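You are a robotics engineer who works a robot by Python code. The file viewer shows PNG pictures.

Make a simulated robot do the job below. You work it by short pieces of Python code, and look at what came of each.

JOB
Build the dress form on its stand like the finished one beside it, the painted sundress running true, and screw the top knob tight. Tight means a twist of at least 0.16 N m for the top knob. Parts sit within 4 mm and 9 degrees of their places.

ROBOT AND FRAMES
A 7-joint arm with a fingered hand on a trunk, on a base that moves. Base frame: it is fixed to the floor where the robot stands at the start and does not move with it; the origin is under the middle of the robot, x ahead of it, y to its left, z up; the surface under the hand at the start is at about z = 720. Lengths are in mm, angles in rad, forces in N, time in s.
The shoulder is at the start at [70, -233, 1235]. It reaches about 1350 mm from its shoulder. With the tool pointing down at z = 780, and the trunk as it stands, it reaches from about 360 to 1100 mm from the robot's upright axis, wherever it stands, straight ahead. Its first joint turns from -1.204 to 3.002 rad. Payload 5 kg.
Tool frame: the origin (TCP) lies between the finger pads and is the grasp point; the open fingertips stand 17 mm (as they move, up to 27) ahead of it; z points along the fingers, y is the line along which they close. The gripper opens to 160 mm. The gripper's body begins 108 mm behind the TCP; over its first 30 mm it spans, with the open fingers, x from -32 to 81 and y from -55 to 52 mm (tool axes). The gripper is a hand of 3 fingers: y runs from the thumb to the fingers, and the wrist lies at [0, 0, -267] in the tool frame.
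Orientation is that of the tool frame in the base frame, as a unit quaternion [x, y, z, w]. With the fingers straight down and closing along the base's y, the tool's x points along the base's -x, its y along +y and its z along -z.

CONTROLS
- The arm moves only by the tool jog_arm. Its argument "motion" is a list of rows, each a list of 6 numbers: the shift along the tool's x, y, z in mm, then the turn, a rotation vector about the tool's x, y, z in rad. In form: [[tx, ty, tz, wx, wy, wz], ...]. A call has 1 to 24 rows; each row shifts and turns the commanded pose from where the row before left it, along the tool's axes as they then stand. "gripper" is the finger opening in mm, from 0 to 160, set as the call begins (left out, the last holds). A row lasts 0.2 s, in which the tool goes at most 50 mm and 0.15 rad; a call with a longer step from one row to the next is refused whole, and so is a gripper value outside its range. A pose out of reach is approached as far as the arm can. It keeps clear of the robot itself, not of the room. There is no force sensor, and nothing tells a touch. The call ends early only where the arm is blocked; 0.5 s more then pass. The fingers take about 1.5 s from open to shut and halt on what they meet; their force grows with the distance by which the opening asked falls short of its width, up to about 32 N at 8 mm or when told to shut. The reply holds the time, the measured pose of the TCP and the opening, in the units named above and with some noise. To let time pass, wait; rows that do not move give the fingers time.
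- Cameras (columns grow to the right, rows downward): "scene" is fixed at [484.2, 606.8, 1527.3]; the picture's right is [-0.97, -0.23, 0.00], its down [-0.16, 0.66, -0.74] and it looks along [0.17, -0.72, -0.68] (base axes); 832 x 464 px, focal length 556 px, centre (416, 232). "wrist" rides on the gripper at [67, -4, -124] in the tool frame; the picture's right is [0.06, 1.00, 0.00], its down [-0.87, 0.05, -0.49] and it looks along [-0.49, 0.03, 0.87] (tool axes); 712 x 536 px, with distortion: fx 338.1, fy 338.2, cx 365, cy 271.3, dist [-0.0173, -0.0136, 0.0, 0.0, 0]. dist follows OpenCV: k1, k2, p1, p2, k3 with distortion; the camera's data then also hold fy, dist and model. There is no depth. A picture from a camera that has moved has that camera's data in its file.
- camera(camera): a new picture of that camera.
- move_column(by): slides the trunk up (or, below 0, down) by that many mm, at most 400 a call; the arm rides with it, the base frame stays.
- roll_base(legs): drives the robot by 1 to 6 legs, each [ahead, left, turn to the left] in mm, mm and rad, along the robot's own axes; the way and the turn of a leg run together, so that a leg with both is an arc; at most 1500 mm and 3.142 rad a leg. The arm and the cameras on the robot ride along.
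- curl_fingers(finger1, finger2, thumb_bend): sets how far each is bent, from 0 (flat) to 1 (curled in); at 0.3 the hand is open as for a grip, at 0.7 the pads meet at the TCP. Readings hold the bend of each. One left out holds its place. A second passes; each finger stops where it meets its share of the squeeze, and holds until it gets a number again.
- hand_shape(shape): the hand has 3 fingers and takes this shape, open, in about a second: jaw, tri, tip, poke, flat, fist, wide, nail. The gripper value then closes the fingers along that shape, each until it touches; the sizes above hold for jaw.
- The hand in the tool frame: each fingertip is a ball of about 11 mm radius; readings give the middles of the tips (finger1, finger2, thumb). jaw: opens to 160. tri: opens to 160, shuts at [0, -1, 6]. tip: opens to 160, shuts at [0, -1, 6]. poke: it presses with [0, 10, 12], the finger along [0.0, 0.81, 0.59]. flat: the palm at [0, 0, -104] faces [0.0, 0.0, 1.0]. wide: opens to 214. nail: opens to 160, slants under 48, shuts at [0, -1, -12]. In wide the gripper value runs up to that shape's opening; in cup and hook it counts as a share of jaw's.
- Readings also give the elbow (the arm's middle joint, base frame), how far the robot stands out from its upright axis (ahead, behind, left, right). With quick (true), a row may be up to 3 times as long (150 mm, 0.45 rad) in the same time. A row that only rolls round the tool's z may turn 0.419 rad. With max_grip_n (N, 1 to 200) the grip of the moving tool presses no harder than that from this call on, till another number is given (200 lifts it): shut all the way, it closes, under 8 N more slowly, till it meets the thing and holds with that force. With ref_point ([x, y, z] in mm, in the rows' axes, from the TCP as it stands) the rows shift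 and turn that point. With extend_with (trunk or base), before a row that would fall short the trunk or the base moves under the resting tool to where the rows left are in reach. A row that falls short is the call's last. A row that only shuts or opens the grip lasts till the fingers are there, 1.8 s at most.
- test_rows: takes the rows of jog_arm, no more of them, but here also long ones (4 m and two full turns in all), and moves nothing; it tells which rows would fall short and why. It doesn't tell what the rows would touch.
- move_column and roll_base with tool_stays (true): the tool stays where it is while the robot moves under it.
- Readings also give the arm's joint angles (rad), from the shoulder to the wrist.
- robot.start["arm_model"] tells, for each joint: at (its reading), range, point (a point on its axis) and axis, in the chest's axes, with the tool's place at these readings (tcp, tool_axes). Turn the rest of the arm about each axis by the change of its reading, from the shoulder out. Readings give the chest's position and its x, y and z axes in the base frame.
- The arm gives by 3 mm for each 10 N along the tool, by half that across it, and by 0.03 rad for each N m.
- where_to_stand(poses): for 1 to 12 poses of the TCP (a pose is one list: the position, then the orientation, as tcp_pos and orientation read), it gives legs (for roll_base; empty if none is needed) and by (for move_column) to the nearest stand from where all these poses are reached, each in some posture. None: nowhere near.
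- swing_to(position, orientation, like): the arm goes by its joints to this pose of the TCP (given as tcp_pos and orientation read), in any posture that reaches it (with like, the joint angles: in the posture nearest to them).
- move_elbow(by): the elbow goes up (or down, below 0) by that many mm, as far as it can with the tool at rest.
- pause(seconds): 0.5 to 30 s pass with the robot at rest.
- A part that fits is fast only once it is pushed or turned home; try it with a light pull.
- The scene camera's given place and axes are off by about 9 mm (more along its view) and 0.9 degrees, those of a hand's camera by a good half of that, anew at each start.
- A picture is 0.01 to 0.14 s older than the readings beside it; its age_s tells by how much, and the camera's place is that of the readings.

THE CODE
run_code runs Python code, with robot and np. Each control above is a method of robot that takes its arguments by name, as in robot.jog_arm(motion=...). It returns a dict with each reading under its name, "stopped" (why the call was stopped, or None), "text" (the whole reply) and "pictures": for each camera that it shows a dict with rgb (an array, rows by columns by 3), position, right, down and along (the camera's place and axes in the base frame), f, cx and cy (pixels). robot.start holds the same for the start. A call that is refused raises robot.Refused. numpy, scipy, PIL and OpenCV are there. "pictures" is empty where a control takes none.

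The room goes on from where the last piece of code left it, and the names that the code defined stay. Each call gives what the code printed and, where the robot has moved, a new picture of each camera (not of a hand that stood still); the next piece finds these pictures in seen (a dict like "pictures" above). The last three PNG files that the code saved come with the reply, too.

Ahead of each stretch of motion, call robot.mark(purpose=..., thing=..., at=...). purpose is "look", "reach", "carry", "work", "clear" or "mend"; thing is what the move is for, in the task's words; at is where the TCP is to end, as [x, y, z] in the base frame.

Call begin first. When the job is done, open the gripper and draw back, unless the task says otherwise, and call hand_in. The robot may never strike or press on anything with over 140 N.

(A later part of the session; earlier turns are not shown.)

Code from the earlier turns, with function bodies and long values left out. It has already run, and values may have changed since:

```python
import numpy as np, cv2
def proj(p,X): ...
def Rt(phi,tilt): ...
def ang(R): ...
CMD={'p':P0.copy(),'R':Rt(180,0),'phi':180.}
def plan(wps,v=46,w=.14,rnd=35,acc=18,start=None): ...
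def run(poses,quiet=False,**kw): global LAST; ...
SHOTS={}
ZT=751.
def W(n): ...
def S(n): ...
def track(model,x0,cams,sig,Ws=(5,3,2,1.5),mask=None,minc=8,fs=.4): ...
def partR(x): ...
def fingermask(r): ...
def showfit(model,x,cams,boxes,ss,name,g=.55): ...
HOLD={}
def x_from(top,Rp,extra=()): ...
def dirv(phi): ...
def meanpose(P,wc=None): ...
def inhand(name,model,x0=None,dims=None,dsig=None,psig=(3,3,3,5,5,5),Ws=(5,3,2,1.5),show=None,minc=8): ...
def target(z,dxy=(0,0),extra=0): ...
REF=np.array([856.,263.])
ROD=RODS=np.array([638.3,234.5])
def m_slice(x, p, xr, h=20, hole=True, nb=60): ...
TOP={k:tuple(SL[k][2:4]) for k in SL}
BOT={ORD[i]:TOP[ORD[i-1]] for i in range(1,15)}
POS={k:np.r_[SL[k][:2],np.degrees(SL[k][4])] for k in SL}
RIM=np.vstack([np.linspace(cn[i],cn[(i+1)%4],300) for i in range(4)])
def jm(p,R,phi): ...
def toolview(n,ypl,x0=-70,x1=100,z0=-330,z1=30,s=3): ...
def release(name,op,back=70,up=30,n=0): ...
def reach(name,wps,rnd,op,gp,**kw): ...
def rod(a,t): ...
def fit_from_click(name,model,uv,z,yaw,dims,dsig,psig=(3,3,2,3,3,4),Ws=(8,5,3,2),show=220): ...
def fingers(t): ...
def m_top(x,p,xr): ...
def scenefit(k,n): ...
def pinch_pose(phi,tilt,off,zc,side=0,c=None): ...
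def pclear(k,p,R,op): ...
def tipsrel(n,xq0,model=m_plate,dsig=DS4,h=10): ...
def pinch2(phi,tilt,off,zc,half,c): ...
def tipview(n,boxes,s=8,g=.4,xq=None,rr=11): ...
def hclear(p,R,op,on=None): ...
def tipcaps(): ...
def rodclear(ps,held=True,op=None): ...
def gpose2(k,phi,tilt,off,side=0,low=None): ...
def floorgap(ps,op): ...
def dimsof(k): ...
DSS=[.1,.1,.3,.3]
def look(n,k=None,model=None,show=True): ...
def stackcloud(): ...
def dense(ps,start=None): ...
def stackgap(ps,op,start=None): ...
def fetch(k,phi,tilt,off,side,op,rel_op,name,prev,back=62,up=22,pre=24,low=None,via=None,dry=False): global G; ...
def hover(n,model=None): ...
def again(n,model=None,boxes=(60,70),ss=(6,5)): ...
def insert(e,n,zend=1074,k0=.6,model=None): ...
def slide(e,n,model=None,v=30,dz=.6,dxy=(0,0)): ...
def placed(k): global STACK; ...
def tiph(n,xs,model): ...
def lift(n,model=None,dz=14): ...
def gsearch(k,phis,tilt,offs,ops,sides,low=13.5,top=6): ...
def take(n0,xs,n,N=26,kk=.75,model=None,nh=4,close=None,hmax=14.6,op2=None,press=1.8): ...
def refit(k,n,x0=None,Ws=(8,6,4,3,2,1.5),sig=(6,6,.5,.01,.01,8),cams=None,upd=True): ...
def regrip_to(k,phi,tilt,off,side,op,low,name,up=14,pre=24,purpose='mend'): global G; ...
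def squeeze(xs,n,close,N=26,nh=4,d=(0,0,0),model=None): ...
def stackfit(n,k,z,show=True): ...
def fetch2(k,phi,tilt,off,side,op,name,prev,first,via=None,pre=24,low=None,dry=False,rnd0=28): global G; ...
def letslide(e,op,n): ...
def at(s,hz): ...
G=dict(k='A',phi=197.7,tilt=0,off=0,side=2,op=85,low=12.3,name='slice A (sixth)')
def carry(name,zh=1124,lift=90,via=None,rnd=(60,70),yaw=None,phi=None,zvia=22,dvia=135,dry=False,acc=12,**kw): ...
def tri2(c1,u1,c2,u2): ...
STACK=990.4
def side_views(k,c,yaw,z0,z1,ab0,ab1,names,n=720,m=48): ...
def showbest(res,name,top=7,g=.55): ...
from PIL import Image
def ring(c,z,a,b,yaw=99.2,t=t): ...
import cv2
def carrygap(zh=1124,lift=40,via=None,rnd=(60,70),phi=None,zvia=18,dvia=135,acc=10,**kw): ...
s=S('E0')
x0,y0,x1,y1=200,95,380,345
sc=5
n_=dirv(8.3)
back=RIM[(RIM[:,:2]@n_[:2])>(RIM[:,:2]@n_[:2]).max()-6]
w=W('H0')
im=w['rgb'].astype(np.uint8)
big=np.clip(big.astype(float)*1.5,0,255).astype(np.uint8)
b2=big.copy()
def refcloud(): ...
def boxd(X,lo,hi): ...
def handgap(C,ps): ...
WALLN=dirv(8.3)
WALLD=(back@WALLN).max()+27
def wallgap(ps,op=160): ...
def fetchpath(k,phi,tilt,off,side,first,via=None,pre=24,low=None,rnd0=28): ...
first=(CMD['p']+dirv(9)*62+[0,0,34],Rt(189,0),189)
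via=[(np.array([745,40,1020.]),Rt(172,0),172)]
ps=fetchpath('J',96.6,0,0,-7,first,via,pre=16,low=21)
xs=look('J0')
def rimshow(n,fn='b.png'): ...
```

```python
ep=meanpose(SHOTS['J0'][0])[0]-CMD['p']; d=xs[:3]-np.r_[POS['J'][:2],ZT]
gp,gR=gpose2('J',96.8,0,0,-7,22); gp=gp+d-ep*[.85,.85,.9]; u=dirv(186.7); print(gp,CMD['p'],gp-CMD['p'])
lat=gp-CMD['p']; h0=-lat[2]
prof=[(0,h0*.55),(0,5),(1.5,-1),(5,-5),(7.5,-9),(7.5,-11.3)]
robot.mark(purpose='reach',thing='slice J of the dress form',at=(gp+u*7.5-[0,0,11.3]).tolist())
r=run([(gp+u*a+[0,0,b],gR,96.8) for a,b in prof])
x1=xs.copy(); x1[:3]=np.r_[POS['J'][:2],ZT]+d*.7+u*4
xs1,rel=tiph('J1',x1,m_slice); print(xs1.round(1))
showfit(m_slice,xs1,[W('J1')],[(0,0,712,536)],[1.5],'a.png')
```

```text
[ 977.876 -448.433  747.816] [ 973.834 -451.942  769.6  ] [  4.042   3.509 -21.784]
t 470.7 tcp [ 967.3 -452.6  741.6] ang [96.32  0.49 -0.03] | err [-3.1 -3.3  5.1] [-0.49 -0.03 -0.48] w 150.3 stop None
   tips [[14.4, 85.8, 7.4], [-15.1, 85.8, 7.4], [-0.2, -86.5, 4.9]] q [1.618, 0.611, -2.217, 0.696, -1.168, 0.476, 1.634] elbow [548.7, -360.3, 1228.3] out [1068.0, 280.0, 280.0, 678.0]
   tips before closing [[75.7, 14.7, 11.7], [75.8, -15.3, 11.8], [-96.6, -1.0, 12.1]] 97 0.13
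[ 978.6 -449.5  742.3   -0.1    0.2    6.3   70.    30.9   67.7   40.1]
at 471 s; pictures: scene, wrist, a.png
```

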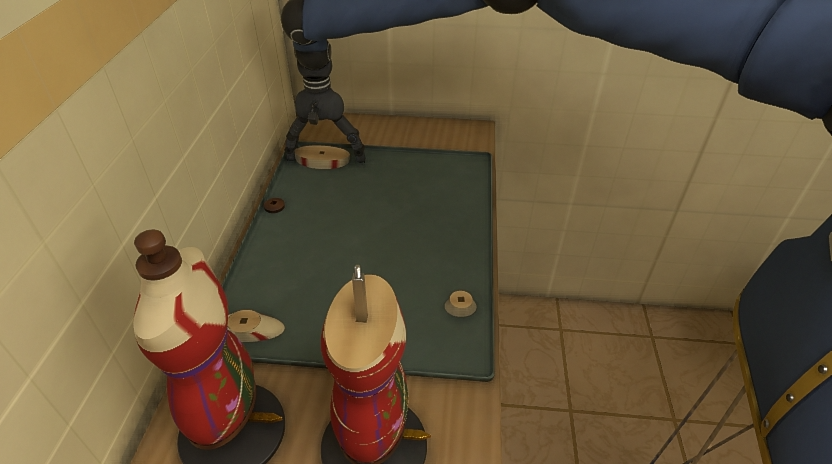

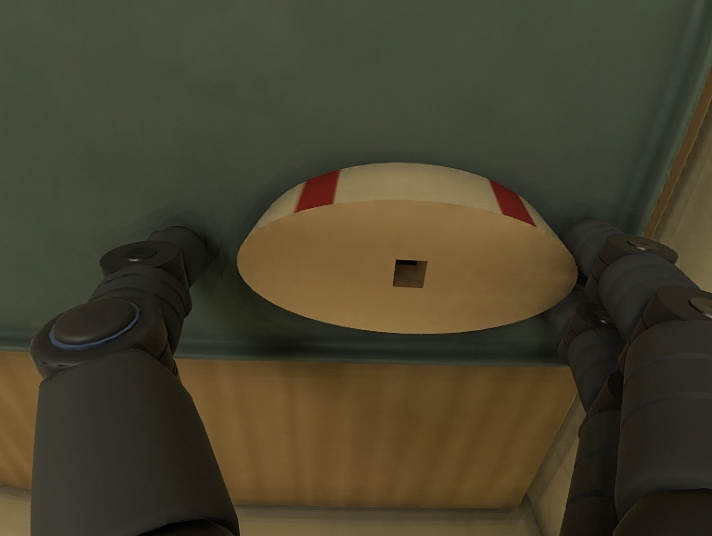

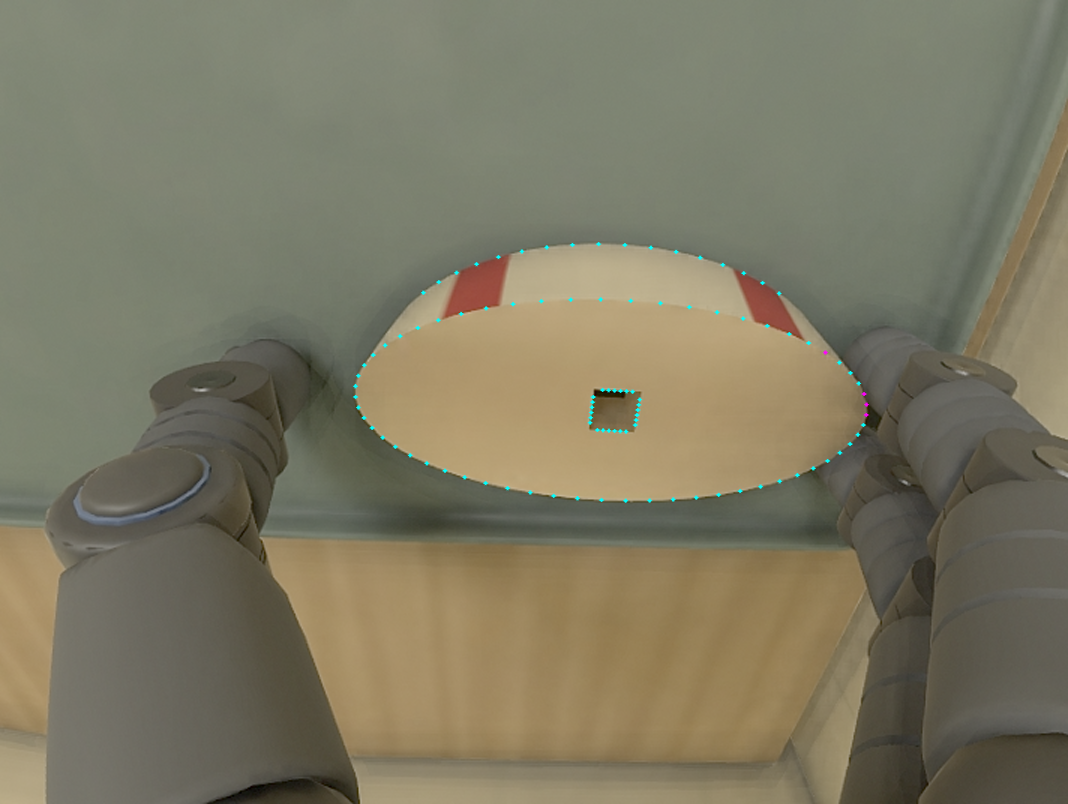

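```python
xs2=xs1.copy(); xs2[:2]+=u[:2]*8
xh=squeeze(xs2,'J2',104,N=26,nh=3,d=np.array([0,0,-1.3]))
held=lift('J3',dz=12)
```

```text
t 472.5 tcp [ 966.8 -452.6  741.2] ang [96.49  0.27  0.39] | err [-3.6 -3.3  6. ] [-0.22 -0.42 -0.31] w 128.1 stop None
   tips [[14.8, 72.9, 6.3], [-15.3, 74.0, 7.4], [0.5, -76.3, 4.9]] q [1.616, 0.613, -2.213, 0.695, -1.164, 0.475, 1.634] elbow [546.0, -361.8, 1226.9] out [1062.0, 280.0, 280.0, 679.0]
   in hand [ 1.1   1.51 16.51] world tilt/yaw [-0.1  0.1  6.2]  n 89 med 0.11
J2 [ 969.74 -450.36  742.41   -0.17    0.09    6.2 ] 89 0.11 tcp rel [-1.62 -1.1  16.45] ang [90.33  0.08  0.42] tips [[71.2, 14.1, 10.7], [72.5, -16.0, 9.6], [-77.9, -1.0, 11.0]]
   wanted yaw 99.2 99.1
   in hand [ 1.    1.48 16.66] world tilt/yaw [-0.3  0.3  6.1] moved [-0.1  -0.03  0.15] [ 0.1 -0.   0. ] n 91 med 0.1
   held: True w 128.0 top z 753.6
at 474 s; pictures: scene, wrist, a.png
```

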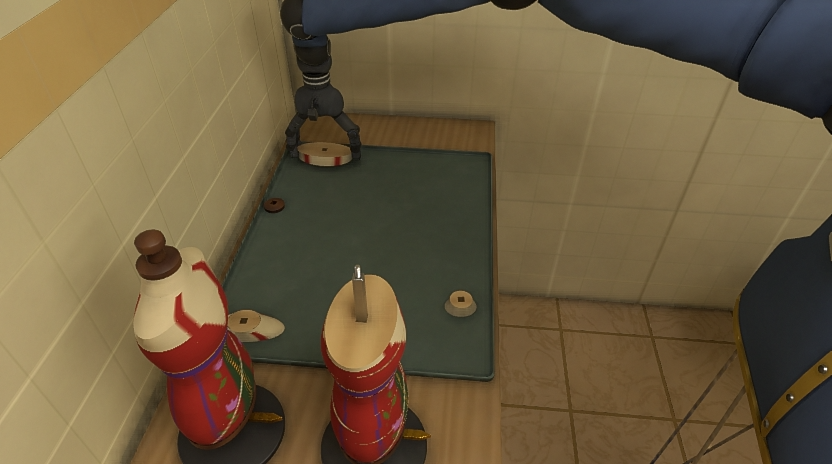

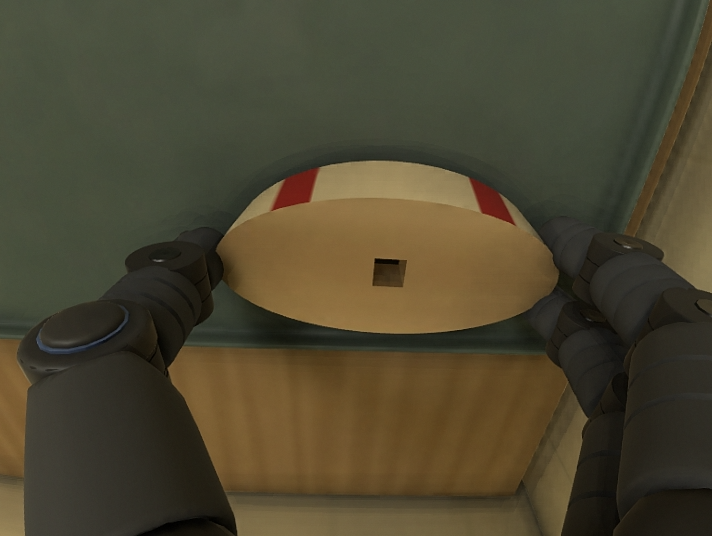

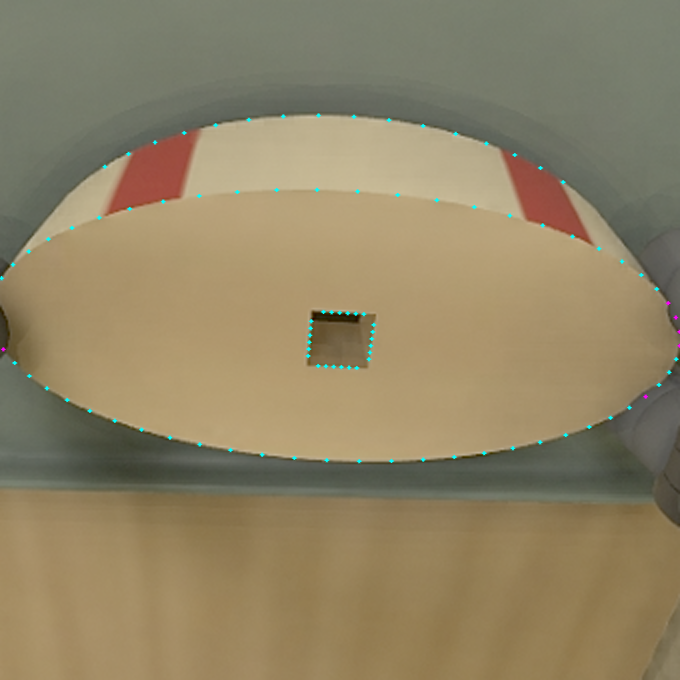

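```python
from scipy.ndimage import map_coordinates
def strapprof(cam,x,k,f,front):
    # colour along the side at height fraction f (0 bottom, 1 top); front: azimuth (deg, part frame) of the side's middle
    a=BOT[k][0]+(TOP[k][0]-BOT[k][0])*f; b=BOT[k][1]+(TOP[k][1]-BOT[k][1])*f
    t=np.radians(front+np.arange(-60,60.01,.25)); X=np.c_[a*np.cos(t),b*np.sin(t),0*t-20*(1-f)]@partR(x).T+x[:3]
    uv=proj(cam,X); im=cam['rgb'].astype(float); c=np.stack([map_coordinates(im[...,j],[uv[:,1],uv[:,0]],order=1) for j in range(3)],1)
    red=(c[:,0]-c[:,1])/(c[:,0]+1e-6); thr=(np.percentile(red,97)+np.percentile(red,30))/2
    s_=red>thr; idx=np.nonzero(np.diff(s_.astype(int)))[0]; return (np.degrees(t[idx])-front).round(1)
xj=inhand('J3',m_slice,None,dimsof('J'),DSS)
for f in (.15,.5,.85): print('J cam side',f,strapprof(W('J3'),xj,'J',f,90))
H_=dict(HOLD)
xe,_=track(m_slice,np.r_[561.11,22.09,743.93,0,0,5.28,dimsof('E')],[W('E0')],np.r_[1,1,1,.5,.5,1,DSS],Ws=(3,2,1.5))
for f in (.8,.9): print('E front',f,strapprof(W('E0'),xe,'E',f,270))
for n in ('H5','s0','H3'):
    xe2,_=track(m_slice,np.r_[560.9,22.3,744.4,0,0,5.1,dimsof('E')],[S(n)],np.r_[2,2,.1,.01,.01,1,DSS],Ws=(3,2,1.5))
    print('E back',n,strapprof(S(n),xe2,'E',.85,90))
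xj2,_=track(m_slice,np.r_[980.8,-451.1,744.4,0,0,6.6,dimsof('J')],[S('E0')],np.r_[2,2,.1,.01,.01,1,DSS],Ws=(3,2,1.5))
for f in (.15,.5,.85): print('J from scene',f,strapprof(S('E0'),xj2,'J',f,90))
```

```text
in hand [ 1.    1.48 16.67] world tilt/yaw [-0.3  0.3  6.1] moved [-0.  0.  0.] [ 0. -0.  0.] n 91 med 0.1
J cam side 0.15 [-41. -27.  27.  41.]
J cam side 0.5 [-41. -27.  27.  41.]
J cam side 0.85 [-40.8 -27.   27.   41. ]
E front 0.8 [-40.8 -26.8  26.8  40.8]
E front 0.9 [-40.5 -26.8  26.8  40.8]
E back H5 [-40.2 -27.   27.3  40.3]
E back s0 [-39.7 -27.2  27.3  40.5]
E back H3 [-40.2 -27.2  27.3  40.5]
J from scene 0.15 [-40.2 -28.2  28.   40.5]
J from scene 0.5 [-40.2 -28.   28.   40.5]
J from scene 0.85 [-40.5 -27.5  27.5  40.8]
at 474 s; pictures: none, as the robot has not moved
```

```python
via=[(CMD['p']+[-45,40,85],Rt(CMD['phi']+3,0)@(Rt(CMD['phi'],0).T@CMD['R']),CMD['phi']+3)]
g=carrygap(lift=0,via=via,dvia=135,rnd=(60,70))
hv,Rh=target(1124); print(hv,ang(Rh))
g=carrygap(lift=30,dvia=135)
if g>18:
    r=carry(G['name'],lift=30,zvia=18,acc=10,dvia=135,dry=True)
```

```text
rows 23 part, fingers to stack (92, 92) to finished form (140, 124)
[ 639.53   233.066 1140.654] (np.float64(189.56650091691142), np.float64(0.0713077004394639), np.float64(0.4675231776553311))
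   rows 23 part, fingers to stack (92, 92) to finished form (137, 123)
   wrist/forearm axis to rod [292. 375.] to finished form 305 joint margin 0.04 last q [ 2.2   0.29 -1.77  1.89 -1.36  0.57  1.44]
23 every row is in reach
fingertips at the last pose, as now bent (base frame): [[615.0, 306.0, 1133.0], [644.0, 309.0, 1133.0], [653.0, 160.0, 1135.0]]
   gaps to rod (fingers, hand, part) [(24.9, 19.5), (56.0, 20.5), (10.0, 22.8)]
NOT RUN
at 474 s; pictures: scene, wrist
```

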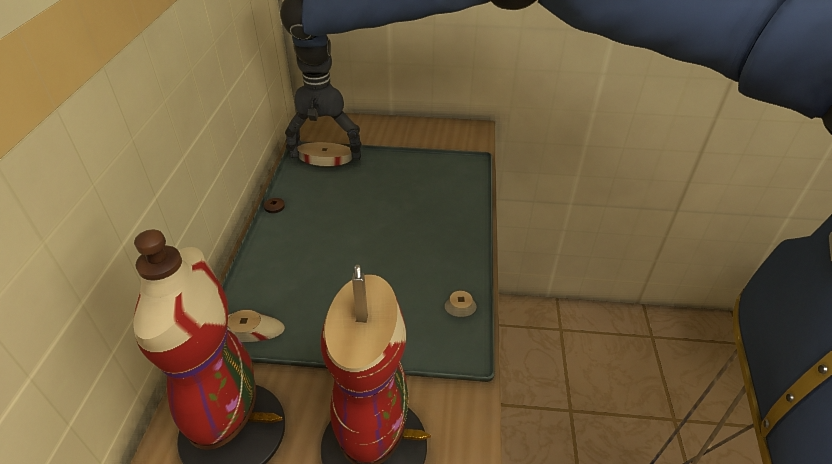

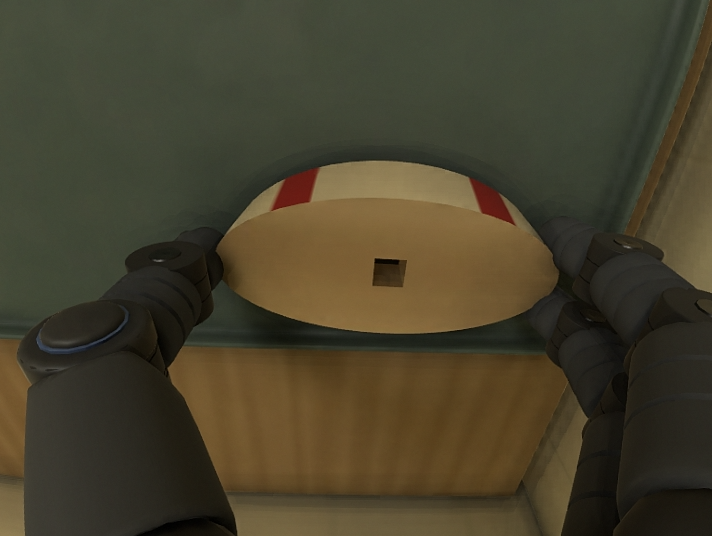

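```python
r=carry(G['name'],lift=30,zvia=18,acc=10,dvia=135)
if r is not None: e=hover('J4')
```

```text
wrist/forearm axis to rod [292. 375.] to finished form 305 joint margin 0.04 last q [ 2.2   0.29 -1.77  1.89 -1.36  0.57  1.44]
23 every row is in reach
fingertips at the last pose, as now bent (base frame): [[615.0, 306.0, 1133.0], [644.0, 309.0, 1133.0], [653.0, 160.0, 1135.0]]
   gaps to rod (fingers, hand, part) [(24.9, 19.5), (56.0, 20.5), (10.0, 22.8)]
t 478.6 tcp [ 642.1  235.8 1140.1] ang [188.83   0.01   0.11] | err [ 2.6  2.7 -0.6] [-0.36  0.01 -0.73] w 127.8 stop None
   tips [[14.8, 72.9, 6.3], [-14.9, 73.5, 6.8], [0.5, -76.3, 4.9]] q [2.314, 0.248, -1.936, 1.906, -1.171, 0.62, 1.497] elbow [484.3, -164.4, 1601.1] out [698.0, 280.0, 280.0, 420.0]
   in hand [ 0.92  1.62 16.65] world tilt/yaw [-0.2 -0.2 98.6] moved [-0.08  0.14 -0.01] [ 0.1 -0.2  0. ] n 91 med 0.13
   seen: under-rod [3.15 1.59] z 1124.0 tilt [-0.19 -0.26] yaw 98.6 dims [70.05 30.9  67.79 40.17] sd [0.16 0.38 0.39 0.15 0.3  0.13] [(92, 0.12), (55, 0.26), (0, 0)]
   true-cmd [3.04 1.47 0.04] in hand moved [-0.05  0.01  0.05] [-0.  -0.1 -0. ]
at 479 s; pictures: scene, wrist, a.png
```

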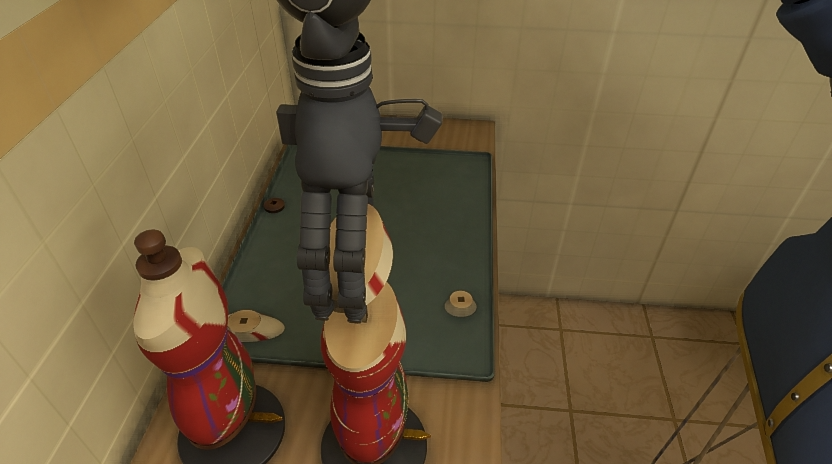

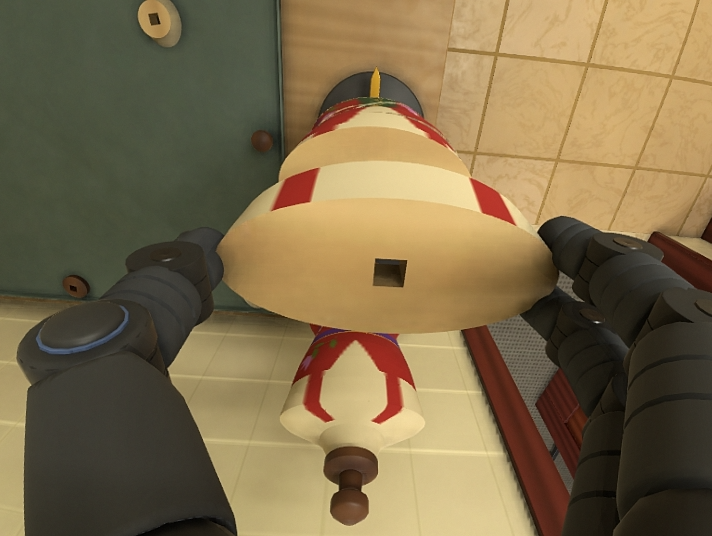

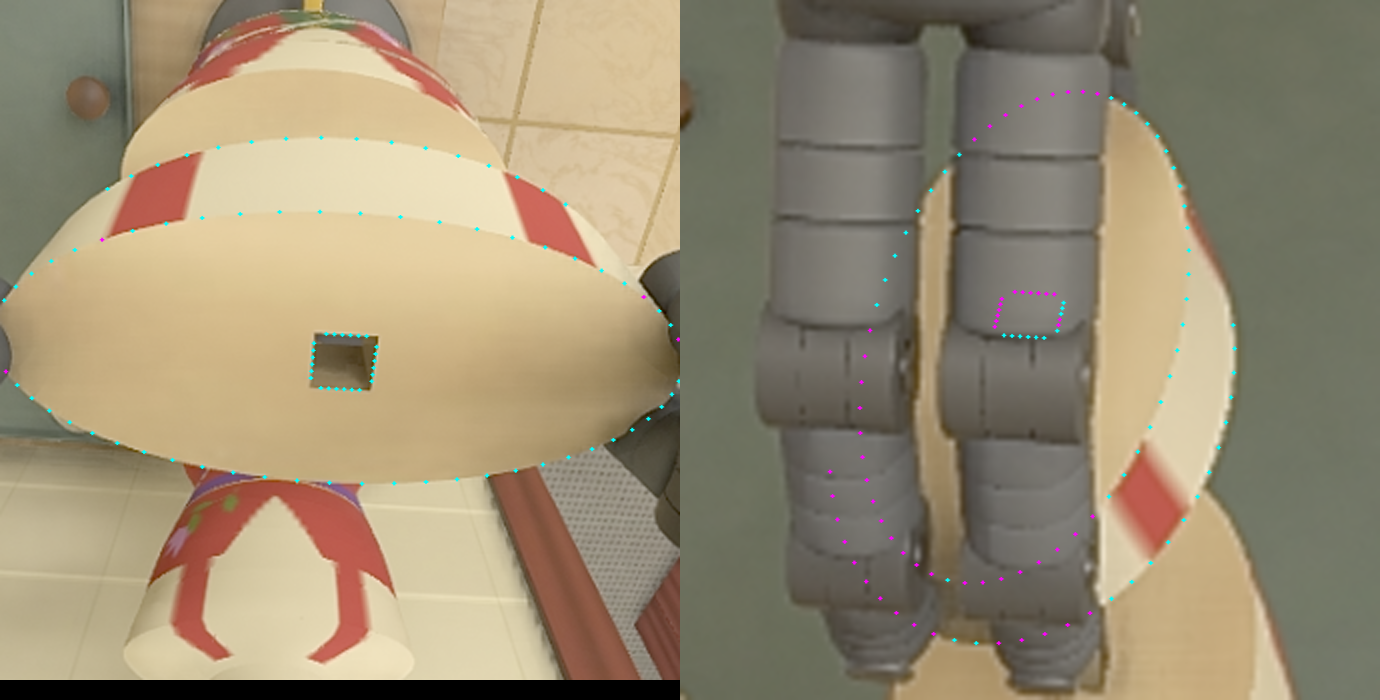

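```python
e=insert(e,'J5',zend=1074,k0=.95)
if e.get('on'):
    xt=letslide(e,152,'J6')
    if abs(xt[2]-(STACK+20))<2: placed('J')
    print(STACK)
```

```text
seen: under-rod [-1.1   0.13] z 1104.4 tilt [-0.29  0.  ] yaw 99.3 dims [70.07 30.94 67.62 40.16] sd [0.15 0.36 0.4  0.15 0.31 0.13] [(91, 0.11), (59, 0.19), (0, 0)]
   true-cmd [1.81 1.55 0.39] in hand moved [ 0.04  0.04 -0.01] [0.1 0.1 0.1]
t 482.1 tcp [ 639.4  233.2 1089.2] ang [189.76  -0.22   0.13] | err [ 1.3  1.6 -1.2] [-0.77 -0.01 -0.17] w 127.7 stop None
   tips [[14.8, 72.9, 6.3], [-14.9, 73.5, 6.8], [0.5, -76.3, 4.9]] q [2.253, 0.25, -1.951, 1.946, -1.14, 0.543, 1.518] elbow [508.2, -167.7, 1571.0] out [696.0, 280.0, 280.0, 424.0]
   seen: under-rod [ 0.36 -0.16] z 1073.4 tilt [-0.43 -0.14] yaw 99.2 dims [70.08 30.91 67.57 40.19] sd [0.15 0.37 0.41 0.2  0.31 0.15] [(89, 0.16), (55, 0.14), (0, 0)]
   true-cmd [ 1.83  1.06 -0.25] in hand moved [-0.01  0.09  0.01] [ 0.3 -0.1  0.2]
   on the rod: True
t 484.9 tcp [ 638.9  232.4 1046.7] ang [189.76  -0.1    0.12] | err [ 0.8  0.8 -0.9] [-0.76 -0.12 -0.18] w 152.6 stop None
   tips [[14.7, 87.7, 6.1], [-14.6, 86.5, 5.9], [0.5, -88.8, 5.2]] q [2.203, 0.246, -1.972, 1.967, -1.115, 0.473, 1.538] elbow [526.4, -165.2, 1548.7] out [695.0, 280.0, 280.0, 423.0]
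   top of J [ 637.29  234.21 1050.16    0.41   -1.4    99.46] 132 0.21
1050.4
at 485 s; pictures: scene, wrist, a.png
```

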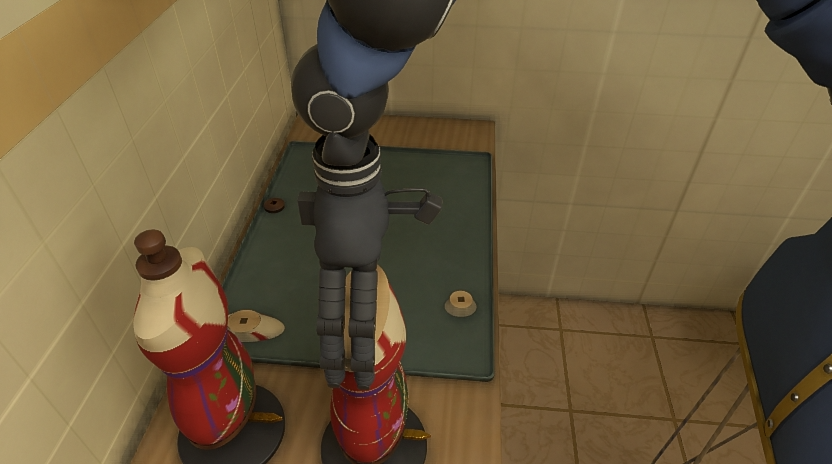

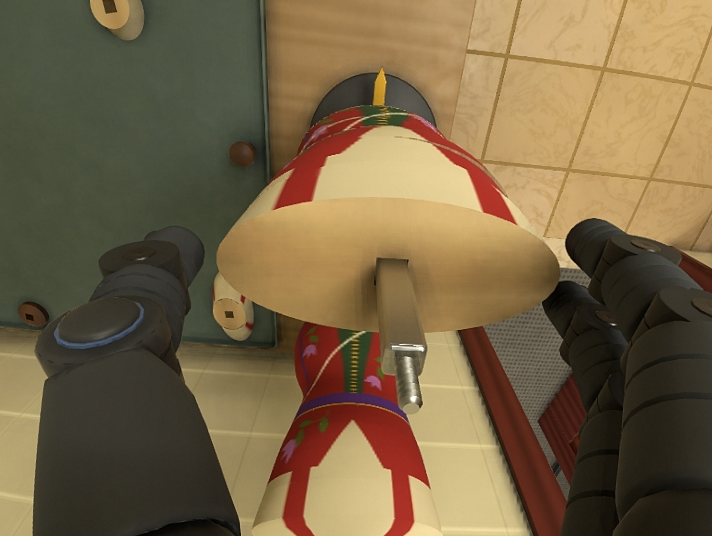

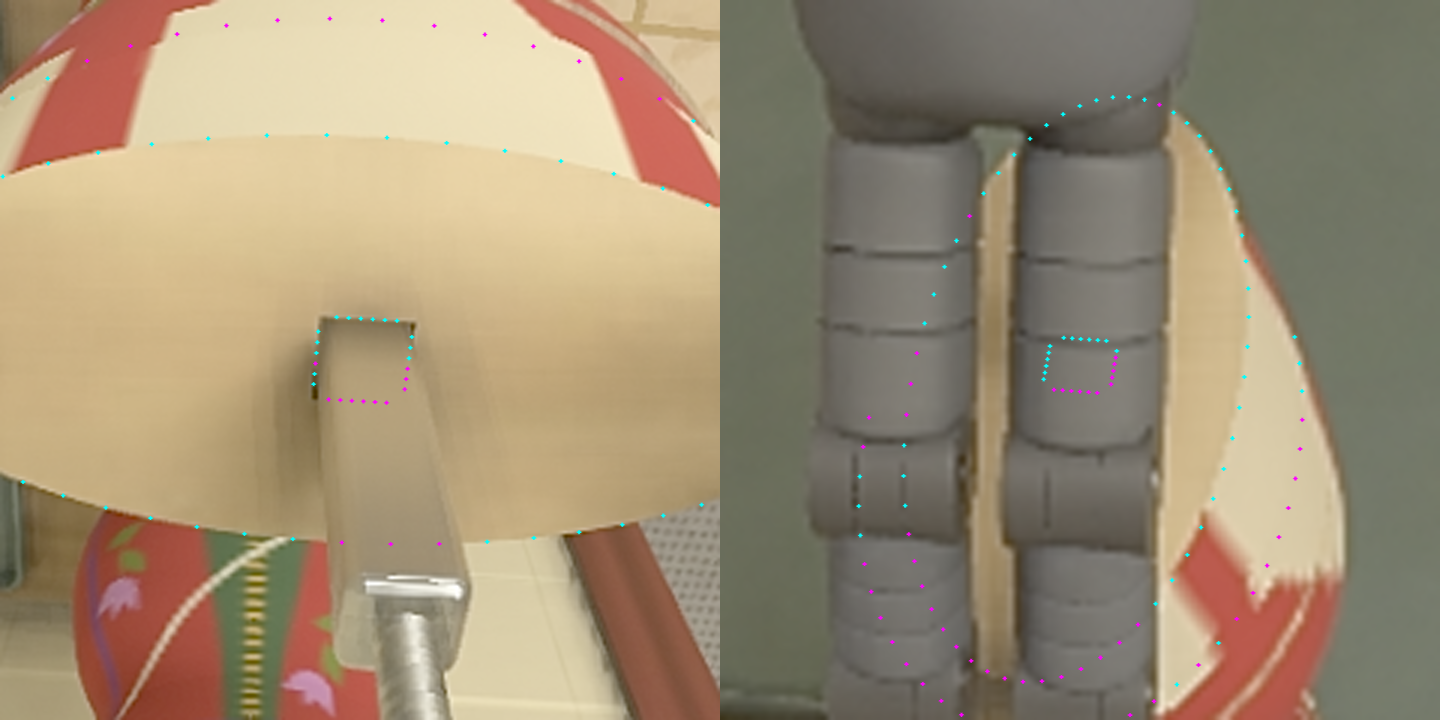

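```python
import linecache,re
keys=[k for k in linecache.cache if not str(k).startswith('/')]
print(len(keys),keys[:3],keys[-3:])
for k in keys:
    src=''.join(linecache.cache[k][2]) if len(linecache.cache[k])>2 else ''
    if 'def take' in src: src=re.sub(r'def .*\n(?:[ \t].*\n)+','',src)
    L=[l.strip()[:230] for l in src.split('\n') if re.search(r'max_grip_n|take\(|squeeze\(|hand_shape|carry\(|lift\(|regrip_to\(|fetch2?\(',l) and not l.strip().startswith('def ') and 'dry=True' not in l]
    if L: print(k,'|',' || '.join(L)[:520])
```

```text
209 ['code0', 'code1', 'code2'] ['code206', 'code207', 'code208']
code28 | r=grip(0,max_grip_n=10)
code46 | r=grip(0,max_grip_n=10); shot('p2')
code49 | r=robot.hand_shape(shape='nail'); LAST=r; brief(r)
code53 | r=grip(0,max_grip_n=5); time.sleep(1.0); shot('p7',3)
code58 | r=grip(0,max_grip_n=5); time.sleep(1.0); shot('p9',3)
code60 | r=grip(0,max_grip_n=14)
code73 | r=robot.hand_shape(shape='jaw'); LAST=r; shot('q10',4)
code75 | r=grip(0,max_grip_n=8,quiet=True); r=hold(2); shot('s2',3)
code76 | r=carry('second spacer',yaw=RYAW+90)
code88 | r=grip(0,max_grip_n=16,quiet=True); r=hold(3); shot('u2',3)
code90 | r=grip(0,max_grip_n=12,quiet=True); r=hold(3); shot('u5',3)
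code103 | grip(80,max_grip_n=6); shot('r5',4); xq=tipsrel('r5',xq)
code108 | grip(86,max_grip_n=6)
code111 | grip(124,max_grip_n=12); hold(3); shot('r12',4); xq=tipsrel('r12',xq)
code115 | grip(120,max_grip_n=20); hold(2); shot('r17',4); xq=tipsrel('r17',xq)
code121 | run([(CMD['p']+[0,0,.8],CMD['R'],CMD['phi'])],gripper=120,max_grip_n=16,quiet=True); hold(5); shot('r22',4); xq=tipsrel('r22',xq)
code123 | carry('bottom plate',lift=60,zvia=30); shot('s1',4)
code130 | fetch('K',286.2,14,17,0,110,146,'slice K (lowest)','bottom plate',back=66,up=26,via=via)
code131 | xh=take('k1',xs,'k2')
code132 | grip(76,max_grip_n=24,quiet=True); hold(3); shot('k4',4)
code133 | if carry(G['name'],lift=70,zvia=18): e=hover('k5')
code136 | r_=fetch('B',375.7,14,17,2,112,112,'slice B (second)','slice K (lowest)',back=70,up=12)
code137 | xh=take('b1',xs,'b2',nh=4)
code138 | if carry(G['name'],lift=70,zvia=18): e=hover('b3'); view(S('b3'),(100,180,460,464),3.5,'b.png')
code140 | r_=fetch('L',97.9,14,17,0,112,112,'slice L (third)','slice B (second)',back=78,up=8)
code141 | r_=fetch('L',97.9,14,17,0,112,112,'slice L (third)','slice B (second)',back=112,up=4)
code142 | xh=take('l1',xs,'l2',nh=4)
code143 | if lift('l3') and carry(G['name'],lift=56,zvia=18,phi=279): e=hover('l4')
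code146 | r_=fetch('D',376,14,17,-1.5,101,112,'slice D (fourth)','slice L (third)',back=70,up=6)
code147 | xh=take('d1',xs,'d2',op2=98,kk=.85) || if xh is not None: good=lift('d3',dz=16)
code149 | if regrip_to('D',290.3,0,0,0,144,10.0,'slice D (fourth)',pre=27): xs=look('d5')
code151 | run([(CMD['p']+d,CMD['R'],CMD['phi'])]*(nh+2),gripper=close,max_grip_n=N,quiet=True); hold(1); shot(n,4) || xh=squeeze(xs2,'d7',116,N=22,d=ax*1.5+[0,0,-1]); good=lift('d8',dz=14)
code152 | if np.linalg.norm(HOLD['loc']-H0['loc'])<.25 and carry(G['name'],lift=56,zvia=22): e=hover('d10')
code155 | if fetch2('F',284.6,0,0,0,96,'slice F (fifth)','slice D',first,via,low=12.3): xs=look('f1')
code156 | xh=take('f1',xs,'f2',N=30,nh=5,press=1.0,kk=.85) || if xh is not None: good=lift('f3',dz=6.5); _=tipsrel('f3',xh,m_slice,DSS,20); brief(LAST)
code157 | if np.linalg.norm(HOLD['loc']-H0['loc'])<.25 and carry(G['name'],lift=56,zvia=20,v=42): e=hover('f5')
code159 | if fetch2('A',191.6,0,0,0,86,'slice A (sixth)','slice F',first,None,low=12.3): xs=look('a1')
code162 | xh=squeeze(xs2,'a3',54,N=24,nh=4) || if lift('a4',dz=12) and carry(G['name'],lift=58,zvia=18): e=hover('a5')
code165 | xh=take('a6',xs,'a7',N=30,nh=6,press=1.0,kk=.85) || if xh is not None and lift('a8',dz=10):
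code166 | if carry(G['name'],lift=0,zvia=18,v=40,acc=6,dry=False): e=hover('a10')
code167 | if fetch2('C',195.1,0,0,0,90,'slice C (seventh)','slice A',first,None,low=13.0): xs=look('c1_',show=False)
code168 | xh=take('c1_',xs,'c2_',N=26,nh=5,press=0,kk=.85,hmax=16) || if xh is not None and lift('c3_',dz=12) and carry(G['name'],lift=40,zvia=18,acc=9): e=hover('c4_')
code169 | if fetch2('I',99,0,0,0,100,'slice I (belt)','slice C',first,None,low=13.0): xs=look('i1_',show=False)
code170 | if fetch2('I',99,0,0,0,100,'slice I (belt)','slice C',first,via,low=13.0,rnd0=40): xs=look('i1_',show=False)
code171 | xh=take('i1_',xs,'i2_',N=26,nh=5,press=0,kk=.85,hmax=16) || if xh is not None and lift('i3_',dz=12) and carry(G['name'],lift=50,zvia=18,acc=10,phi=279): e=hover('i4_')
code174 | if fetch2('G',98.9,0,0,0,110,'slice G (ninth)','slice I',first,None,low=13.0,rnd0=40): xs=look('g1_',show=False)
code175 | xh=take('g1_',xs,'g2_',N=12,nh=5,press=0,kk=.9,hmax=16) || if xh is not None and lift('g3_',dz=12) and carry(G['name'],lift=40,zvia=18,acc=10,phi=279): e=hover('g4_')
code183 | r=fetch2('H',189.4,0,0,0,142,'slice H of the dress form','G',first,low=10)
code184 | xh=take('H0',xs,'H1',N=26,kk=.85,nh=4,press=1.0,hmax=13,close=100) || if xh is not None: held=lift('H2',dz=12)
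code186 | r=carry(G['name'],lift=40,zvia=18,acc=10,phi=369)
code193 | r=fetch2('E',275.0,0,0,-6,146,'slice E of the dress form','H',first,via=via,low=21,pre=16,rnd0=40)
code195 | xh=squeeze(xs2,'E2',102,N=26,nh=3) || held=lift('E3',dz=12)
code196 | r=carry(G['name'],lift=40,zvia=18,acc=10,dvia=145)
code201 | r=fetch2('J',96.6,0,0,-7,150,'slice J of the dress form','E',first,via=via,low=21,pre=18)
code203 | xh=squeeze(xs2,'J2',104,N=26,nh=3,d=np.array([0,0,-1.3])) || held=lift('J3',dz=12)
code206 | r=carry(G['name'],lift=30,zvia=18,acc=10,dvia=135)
at 485 s; pictures: none, as the robot has not moved
```

```python
def inh(n,k,loc0=(0,0,19),Rl=None,psig=(4,4,5,8,8,5),Ws=(12,8,5,3,2,1.5)):
    P=SHOTS[n][0]; p,R=meanpose(P); w=W(n)
    if Rl is None: Rl=np.array([[0,1,0],[1,0,0],[0,0,-1.]])
    Rp=R@Rl; x0=x_from(p+R@np.array(loc0)+Rp[:,2]*20,Rp,dimsof(k))
    x,inf=track(m_slice,x0,[w],np.r_[psig,DSS],Ws=Ws,mask=fingermask(P['r'])); Rp=partR(x)
    loc=R.T@(x[:3]-Rp[:,2]*20-p); Rl2=R.T@Rp; return loc,Rl2,inf
for k,ns in (('F',['f2','f3','f4','f5','f6a','f6c']),('A',['a3','a4']),('A',['a7','a8','a9','a10','a11a','a11c']),('C',['c2_','c3_','c4_','c5_a','c5_c']),('I',['i2_','i3_','i4_','i5_','i6_a','i6_c']),('G',['g2_','g3_','g4_','g5_','g6_a','g6_c'])):
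    loc=(0,0,19);Rl=None
    for n in ns:
        r=SHOTS[n][0]['r']; loc,Rl,inf=inh(n,k,loc,Rl); print(k,n,'t',round(r['time'],1) if 'time' in r else r.get('t'),'w',r['width'],'loc',loc.round(2),'tilt',np.degrees(Rl[:2,2]).round(1),inf['n'],inf['med'],np.array(r['fingertips']).round(1).tolist())
print(r.keys())
for n in ['p6','p7a','p7','p8','p9a','p9','p10','p11','p12','q1','q9']:
    r=SHOTS[n][0]['r']; print(n,r['width'],np.array(r['fingertips']).round(1).tolist(),np.round(r['tcp_pos'],1),r.get('bend'),{k:v for k,v in r.items() if 'bend' in k or 'finger1' in k})
```

```text
F f2 t None w 77.7 loc [ 1.93 -0.22 15.98] tilt [-1.9  1.3] 32 0.12 [[15.4, 49.4, 6.6], [-15.2, 50.0, 6.0], [-0.2, -50.6, 4.2]]
F f3 t None w 77.7 loc [-0.47  0.52 17.95] tilt [ 2.1 -0.1] 33 0.2 [[15.4, 49.4, 6.6], [-15.2, 50.0, 6.0], [-0.2, -50.6, 4.2]]
F f4 t None w 77.7 loc [ 0.15 -0.45 17.75] tilt [0.6 2.6] 31 0.16 [[15.4, 49.4, 6.6], [-15.2, 50.0, 6.0], [-0.2, -50.6, 4.2]]
F f5 t None w 77.4 loc [ 4.55  0.52 16.57] tilt [-15.2  -0.4] 43 0.16 [[15.4, 49.4, 6.6], [-15.2, 50.0, 6.0], [0.7, -49.8, 3.5]]
F f6a t None w 77.4 loc [ 6.99  1.11 13.23] tilt [-17.3  -3.3] 38 0.23 [[15.4, 49.4, 6.6], [-15.2, 50.0, 6.0], [0.7, -49.8, 3.5]]
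F f6c t None w 77.4 loc [8.35 2.16 7.84] tilt [-20.8   1. ] 32 0.45 [[15.4, 49.4, 6.6], [-15.2, 50.0, 6.0], [0.7, -49.8, 3.5]]
A a3 t None w 68.8 loc [ 2.13  2.63 17.  ] tilt [-1.2 -6.4] 34 0.14 [[15.0, 44.8, 6.3], [-14.4, 44.8, 5.1], [0.3, -46.5, 5.3]]
A a4 t None w 68.8 loc [-1.81 -0.47 21.36] tilt [3.2 3.8] 32 0.35 [[15.0, 44.8, 6.3], [-14.4, 44.8, 5.1], [0.3, -46.5, 5.3]]
A a7 t None w 68.4 loc [-2.53  2.7  18.34] tilt [ 2.4 -7.1] 33 0.19 [[14.9, 44.7, 5.7], [-15.1, 45.4, 5.5], [0.5, -45.8, 3.6]]
A a8 t None w 68.4 loc [-1.53  2.34 17.61] tilt [ 1.1 -6.2] 36 0.26 [[14.9, 44.7, 5.7], [-15.1, 45.4, 5.5], [0.5, -45.8, 3.6]]
A a9 t None w 68.4 loc [-2.17  2.11 17.9 ] tilt [ 2.4 -5.5] 34 0.21 [[14.9, 44.7, 5.7], [-15.1, 45.4, 5.5], [0.5, -45.8, 3.6]]
A a10 t None w 68.6 loc [-1.16  3.54 16.13] tilt [ -3.6 -10.2] 36 0.17 [[15.6, 43.6, 6.4], [-15.1, 45.4, 5.5], [0.5, -45.8, 3.6]]
A a11a t None w 68.6 loc [ 0.13  4.86 14.65] tilt [ -0.7 -14.4] 37 0.21 [[15.6, 43.6, 6.4], [-15.1, 45.4, 5.5], [0.5, -45.8, 3.6]]
A a11c t None w 68.5 loc [-4.23  4.92 15.61] tilt [  9.6 -13.8] 40 0.4 [[15.6, 43.6, 6.4], [-15.1, 45.4, 5.5], [-0.2, -46.1, 5.5]]
C c2_ t None w 70.2 loc [-0.61  2.79 18.15] tilt [ 0.7 -6.1] 31 0.14 [[14.9, 46.0, 6.3], [-14.8, 46.0, 7.0], [0.4, -47.2, 4.1]]
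C c3_ t None w 70.2 loc [-1.9   3.19 19.38] tilt [ 2.3 -7. ] 31 0.23 [[14.9, 46.0, 6.3], [-14.8, 46.0, 7.0], [0.4, -47.2, 4.1]]
C c4_ t None w 69.9 loc [-0.99  1.97 16.83] tilt [ 3.1 -4.5] 34 0.25 [[14.9, 46.0, 6.3], [-14.8, 46.0, 7.0], [0.4, -47.2, 4.1]]
C c5_a t None w 69.9 loc [-1.    3.17 14.27] tilt [ 8.4 -8.3] 34 0.32 [[14.9, 46.0, 6.3], [-14.8, 46.0, 7.0], [0.4, -47.2, 4.1]]
C c5_c t None w 69.8 loc [-3.72  4.88 11.18] tilt [ 15.5 -14.3] 41 0.7 [[15.9, 44.8, 6.1], [-14.8, 46.0, 7.0], [0.4, -47.2, 4.1]]
I i2_ t None w 78.1 loc [ 1.34 -0.52 15.79] tilt [-1.2  0. ] 30 0.11 [[15.2, 49.3, 5.7], [-15.2, 48.8, 7.1], [0.0, -51.9, 5.3]]
I i3_ t None w 78.1 loc [ 0.72 -0.2  16.87] tilt [-1.1 -0.6] 31 0.12 [[15.2, 49.3, 5.7], [-15.2, 48.8, 7.1], [0.0, -51.9, 5.3]]
I i4_ t None w 71.2 loc [ 2.1  -2.7  12.96] tilt [-1.  16.3] 17 0.12 [[14.9, 44.3, 5.6], [-14.8, 46.3, 5.7], [-0.6, -48.3, 3.9]]
I i5_ t None w 71.2 loc [ 2.79 -2.1   3.91] tilt [11.8 26.5] 24 0.47 [[14.9, 44.3, 5.6], [-14.8, 46.3, 5.7], [-0.6, -48.3, 3.9]]
I i6_a t None w 71.2 loc [ 4.37 -1.49 -6.87] tilt [15.5 32.8] 23 0.24 [[14.9, 44.3, 5.6], [-14.8, 46.3, 5.7], [-0.6, -48.3, 3.9]]
I i6_c t None w 71.1 loc [ 2.71 -1.42 -5.15] tilt [17.5 33.5] 34 0.36 [[14.9, 44.3, 5.6], [-14.8, 46.3, 5.7], [-0.6, -48.3, 3.9]]
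G g2_ t None w 89.1 loc [ 1.41 -0.7  15.86] tilt [ 0.3 -3.4] 30 0.18 [[15.8, 53.0, 5.6], [-14.7, 53.8, 5.9], [0.6, -60.1, 3.2]]
G g3_ t None w 89.1 loc [ 1.14 -0.39 16.64] tilt [-0.2 -4.1] 28 0.16 [[15.8, 53.0, 5.6], [-14.7, 53.8, 5.9], [0.6, -60.1, 3.2]]
G g4_ t None w 86.3 loc [ 4.17 -0.76  8.15] tilt [-11.4  -3.7] 38 0.48 [[14.9, 51.5, 6.5], [-14.6, 52.4, 6.3], [0.1, -58.2, 4.7]]
G g5_ t None w 86.2 loc [ 0.16  0.67 11.27] tilt [-5.4 -7.2] 34 0.24 [[14.9, 51.5, 6.5], [-14.6, 52.4, 6.3], [0.1, -58.2, 4.7]]
G g6_a t None w 86.2 loc [-0.29  0.93 11.13] tilt [-3.3 -8.1] 35 0.3 [[14.9, 51.5, 6.5], [-14.6, 52.4, 6.3], [0.1, -58.2, 4.7]]
G g6_c t None w 85.8 loc [3.5  0.11 8.84] tilt [-10.1  -5.2] 37 0.47 [[15.3, 50.2, 5.7], [-14.6, 52.4, 6.3], [0.1, -57.4, 5.6]]
dict_keys(['stopped', 'text', 'time_s', 'tcp_pos', 'orientation', 'width', 'shape', 'bend', 'fingertips', 'joint angles', 'elbow', "joints allow a turn about the tool's z of", 'trunk travel left (down, up)', 'robot x, y, heading', 'stands out', 'chest position', 'chest axes'])
p6 46.3 [[14.7, 33.2, -12.4], [-15.8, 32.3, -10.5], [0.3, -34.0, -12.9]] [ 910.6 -168.8  750.5] [0.63, 0.63, 0.5] {'bend': [0.63, 0.63, 0.5]}
p7a 46.3 [[14.7, 33.2, -12.4], [-15.8, 32.3, -10.5], [0.3, -34.0, -12.9]] [ 909.6 -169.7  723.6] [0.63, 0.63, 0.5] {'bend': [0.63, 0.63, 0.5]}
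p7 13.6 [[14.7, 17.7, -10.9], [-14.6, 9.6, -10.9], [0.5, -25.2, -13.0]] [ 909.8 -169.5  723.7] [0.71, 0.74, 0.54] {'bend': [0.71, 0.74, 0.54]}
p8 6.2 [[15.1, 14.1, -12.1], [-15.2, 7.9, -10.9], [-0.2, -20.3, -12.9]] [ 915.9 -184.1  724.2] [0.73, 0.75, 0.57] {'bend': [0.73, 0.75, 0.57]}
p9a 22.8 [[14.1, 22.1, -12.4], [-15.0, 21.6, -12.3], [-0.2, -22.4, -12.1]] [ 921.9 -180.4  723.4] [0.7, 0.7, 0.55] {'bend': [0.7, 0.7, 0.55]}
p9 11.7 [[14.3, 14.9, -12.6], [-14.7, 14.8, -11.5], [-0.3, -16.8, -12.3]] [ 921.6 -180.9  722.8] [0.72, 0.73, 0.59] {'bend': [0.72, 0.73, 0.59]}
p10 0.1 [[15.5, 8.0, -10.9], [-15.0, 6.9, -12.2], [-0.6, -10.1, -13.3]] [ 922.2 -180.3  747.8] [0.75, 0.75, 0.83] {'bend': [0.75, 0.75, 0.83]}
p11 7.2 [[14.7, 12.6, -11.8], [-15.0, 13.1, -11.8], [0.1, -16.1, -14.7]] [ 926.5 -173.5  721.2] [0.74, 0.73, 0.59] {'bend': [0.74, 0.73, 0.59]}
p12 4.6 [[15.5, 11.9, -12.6], [-15.4, 12.6, -11.7], [-0.7, -14.5, -12.6]] [ 926.  -174.8  744.8] [0.74, 0.74, 0.59] {'bend': [0.74, 0.74, 0.59]}
q1 3.0 [[14.4, 11.5, -12.0], [-15.4, 12.6, -11.7], [-0.7, -14.5, -12.6]] [ 598.8  230.5 1127.7] [0.74, 0.74, 0.6] {'bend': [0.74, 0.74, 0.6]}
q9 41.5 [[15.8, 32.5, -11.5], [-14.8, 31.6, -11.9], [0.3, -33.2, -12.9]] [594.5 225.9 744.8] [0.64, 0.64, 0.5] {'bend': [0.64, 0.64, 0.5]}
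at 485 s; pictures: none, as the robot has not moved
```

```python
for k,ns in (('F',['f2','f3','f4','f5','f6a','f6c']),('A',['a3','a4']),('A',['a7','a8','a9','a10','a11a','a11c']),('C',['c2_','c3_','c4_','c5_a','c5_c']),('I',['i2_','i3_','i4_','i5_','i6_a','i6_c']),('G',['g2_','g3_','g4_','g5_','g6_a','g6_c'])):
    loc=(0,0,19);Rl=np.diag([1,-1,-1.])
    for n in ns:
        r=SHOTS[n][0]['r']; loc,Rl,inf=inh(n,k,loc,Rl,Ws=(16,12,8,5,3,2,1.5)); print(k,n,'t',r['time_s'],'w',r['width'],'loc',loc.round(2),'tilt',np.degrees(Rl[:2,2]).round(1),inf['n'],inf['med'])
ims=[]
for n in ('p6','p10','q9'):
    im=W(n)['rgb'].astype(np.uint8)[180:420,180:600]; ims.append(np.clip(cv2.resize(im,None,fx=2.5,fy=2.5,interpolation=cv2.INTER_CUBIC)*1.7,0,255).astype(np.uint8))
Image.fromarray(np.vstack(ims[:2])).save('a.png')
ims=[]
for n in ('p6','q1','q2','q5','q9','g5_'):
    s=S(n); c=proj(s,np.array([SHOTS[n][0]['r']['tcp_pos']]))[0]; x0,y0=int(c[0])-45,max(0,int(c[1])-55); im=s['rgb'].astype(np.uint8)[y0:y0+80,x0:x0+90]
    ims.append(np.clip(cv2.resize(im,(540,480),interpolation=cv2.INTER_CUBIC)*1.7,0,255).astype(np.uint8))
Image.fromarray(np.vstack([np.hstack(ims[:3]),np.hstack(ims[3:])])).save('b.png')
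```

```text
F f2 t 300.7 w 77.7 loc [ 0.01  0.17 17.94] tilt [0.5 0.7] 99 0.1
F f3 t 301.6 w 77.7 loc [ 0.    0.19 18.  ] tilt [0.7 0.9] 99 0.09
F f4 t 302.7 w 77.7 loc [ 0.    0.19 17.99] tilt [0.7 0.9] 99 0.09
F f5 t 307.8 w 77.4 loc [-0.17  0.18 18.26] tilt [0.5 0.8] 94 0.1
F f6a t 309.7 w 77.4 loc [-0.16  0.17 18.25] tilt [0.4 0.8] 94 0.09
F f6c t 311.5 w 77.4 loc [-2.15  0.21 18.47] tilt [-9.1  0.7] 91 0.11
A a3 t 324.0 w 68.8 loc [ 0.69  0.43 18.85] tilt [0.3 0.5] 96 0.09
A a4 t 324.9 w 68.8 loc [ 0.74  0.41 18.87] tilt [0.1 0.6] 97 0.08
A a7 t 337.6 w 68.4 loc [-1.35  0.09 17.95] tilt [0.2 0.4] 97 0.09
A a8 t 338.6 w 68.4 loc [-1.34  0.07 17.95] tilt [0.2 0.4] 97 0.09
A a9 t 339.9 w 68.4 loc [-1.36  0.07 17.99] tilt [0.2 0.4] 97 0.09
A a10 t 346.3 w 68.6 loc [-1.65  0.01 18.07] tilt [0.  0.5] 94 0.11
A a11a t 347.7 w 68.6 loc [-1.64  0.01 18.05] tilt [0.  0.5] 95 0.1
A a11c t 349.5 w 68.5 loc [-1.72  0.28 18.46] tilt [0.1 0.1] 92 0.1
C c2_ t 359.4 w 70.2 loc [-0.77  0.58 18.78] tilt [0.3 0.4] 78 0.07
C c3_ t 360.6 w 70.2 loc [-0.78  0.58 18.78] tilt [0.4 0.4] 78 0.07
C c4_ t 365.3 w 69.9 loc [-1.1   0.43 18.66] tilt [0.4 0.6] 72 0.12
C c5_a t 366.4 w 69.9 loc [-1.11  0.46 18.7 ] tilt [0.5 0.5] 77 0.14
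C c5_c t 368.9 w 69.8 loc [-3.51  0.97 19.88] tilt [-10.2  -7.2] 77 0.13
I i2_ t 381.9 w 78.1 loc [-0.25 -0.54 18.23] tilt [-0.5  0.7] 78 0.1
I i3_ t 383.0 w 78.1 loc [-0.26 -0.54 18.23] tilt [-0.5  0.8] 78 0.1
I i4_ t 389.6 w 71.2 loc [ 3.82 -3.77 16.13] tilt [-15.7   6.4] 25 0.18
I i5_ t 390.6 w 71.2 loc [ 3.96 -3.08 16.  ] tilt [-16.4   4.3] 26 0.42
I i6_a t 391.6 w 71.2 loc [ 1.32 -3.39 13.26] tilt [-12.3  10.1] 31 0.33
I i6_c t 393.5 w 71.1 loc [-4.11 -0.39  3.72] tilt [-1.5  1.5] 81 0.12
G g2_ t 407.2 w 89.1 loc [ 0.41 -1.76 18.3 ] tilt [-0.6  0.2] 79 0.12
G g3_ t 408.2 w 89.1 loc [ 0.45 -1.77 18.28] tilt [-0.7  0.2] 78 0.11
G g4_ t 415.2 w 86.3 loc [-1.15 -3.62 11.84] tilt [-1.2  5.2] 78 0.09
G g5_ t 416.1 w 86.2 loc [-1.16 -3.63 11.81] tilt [-1.3  5.2] 78 0.11
G g6_a t 417.2 w 86.2 loc [-1.16 -3.61 11.86] tilt [-1.1  5.2] 77 0.1
G g6_c t 419.2 w 85.8 loc [-1.35 -3.04 11.  ] tilt [-0.9  3.9] 76 0.1
at 485 s; pictures: a.png, b.png
```

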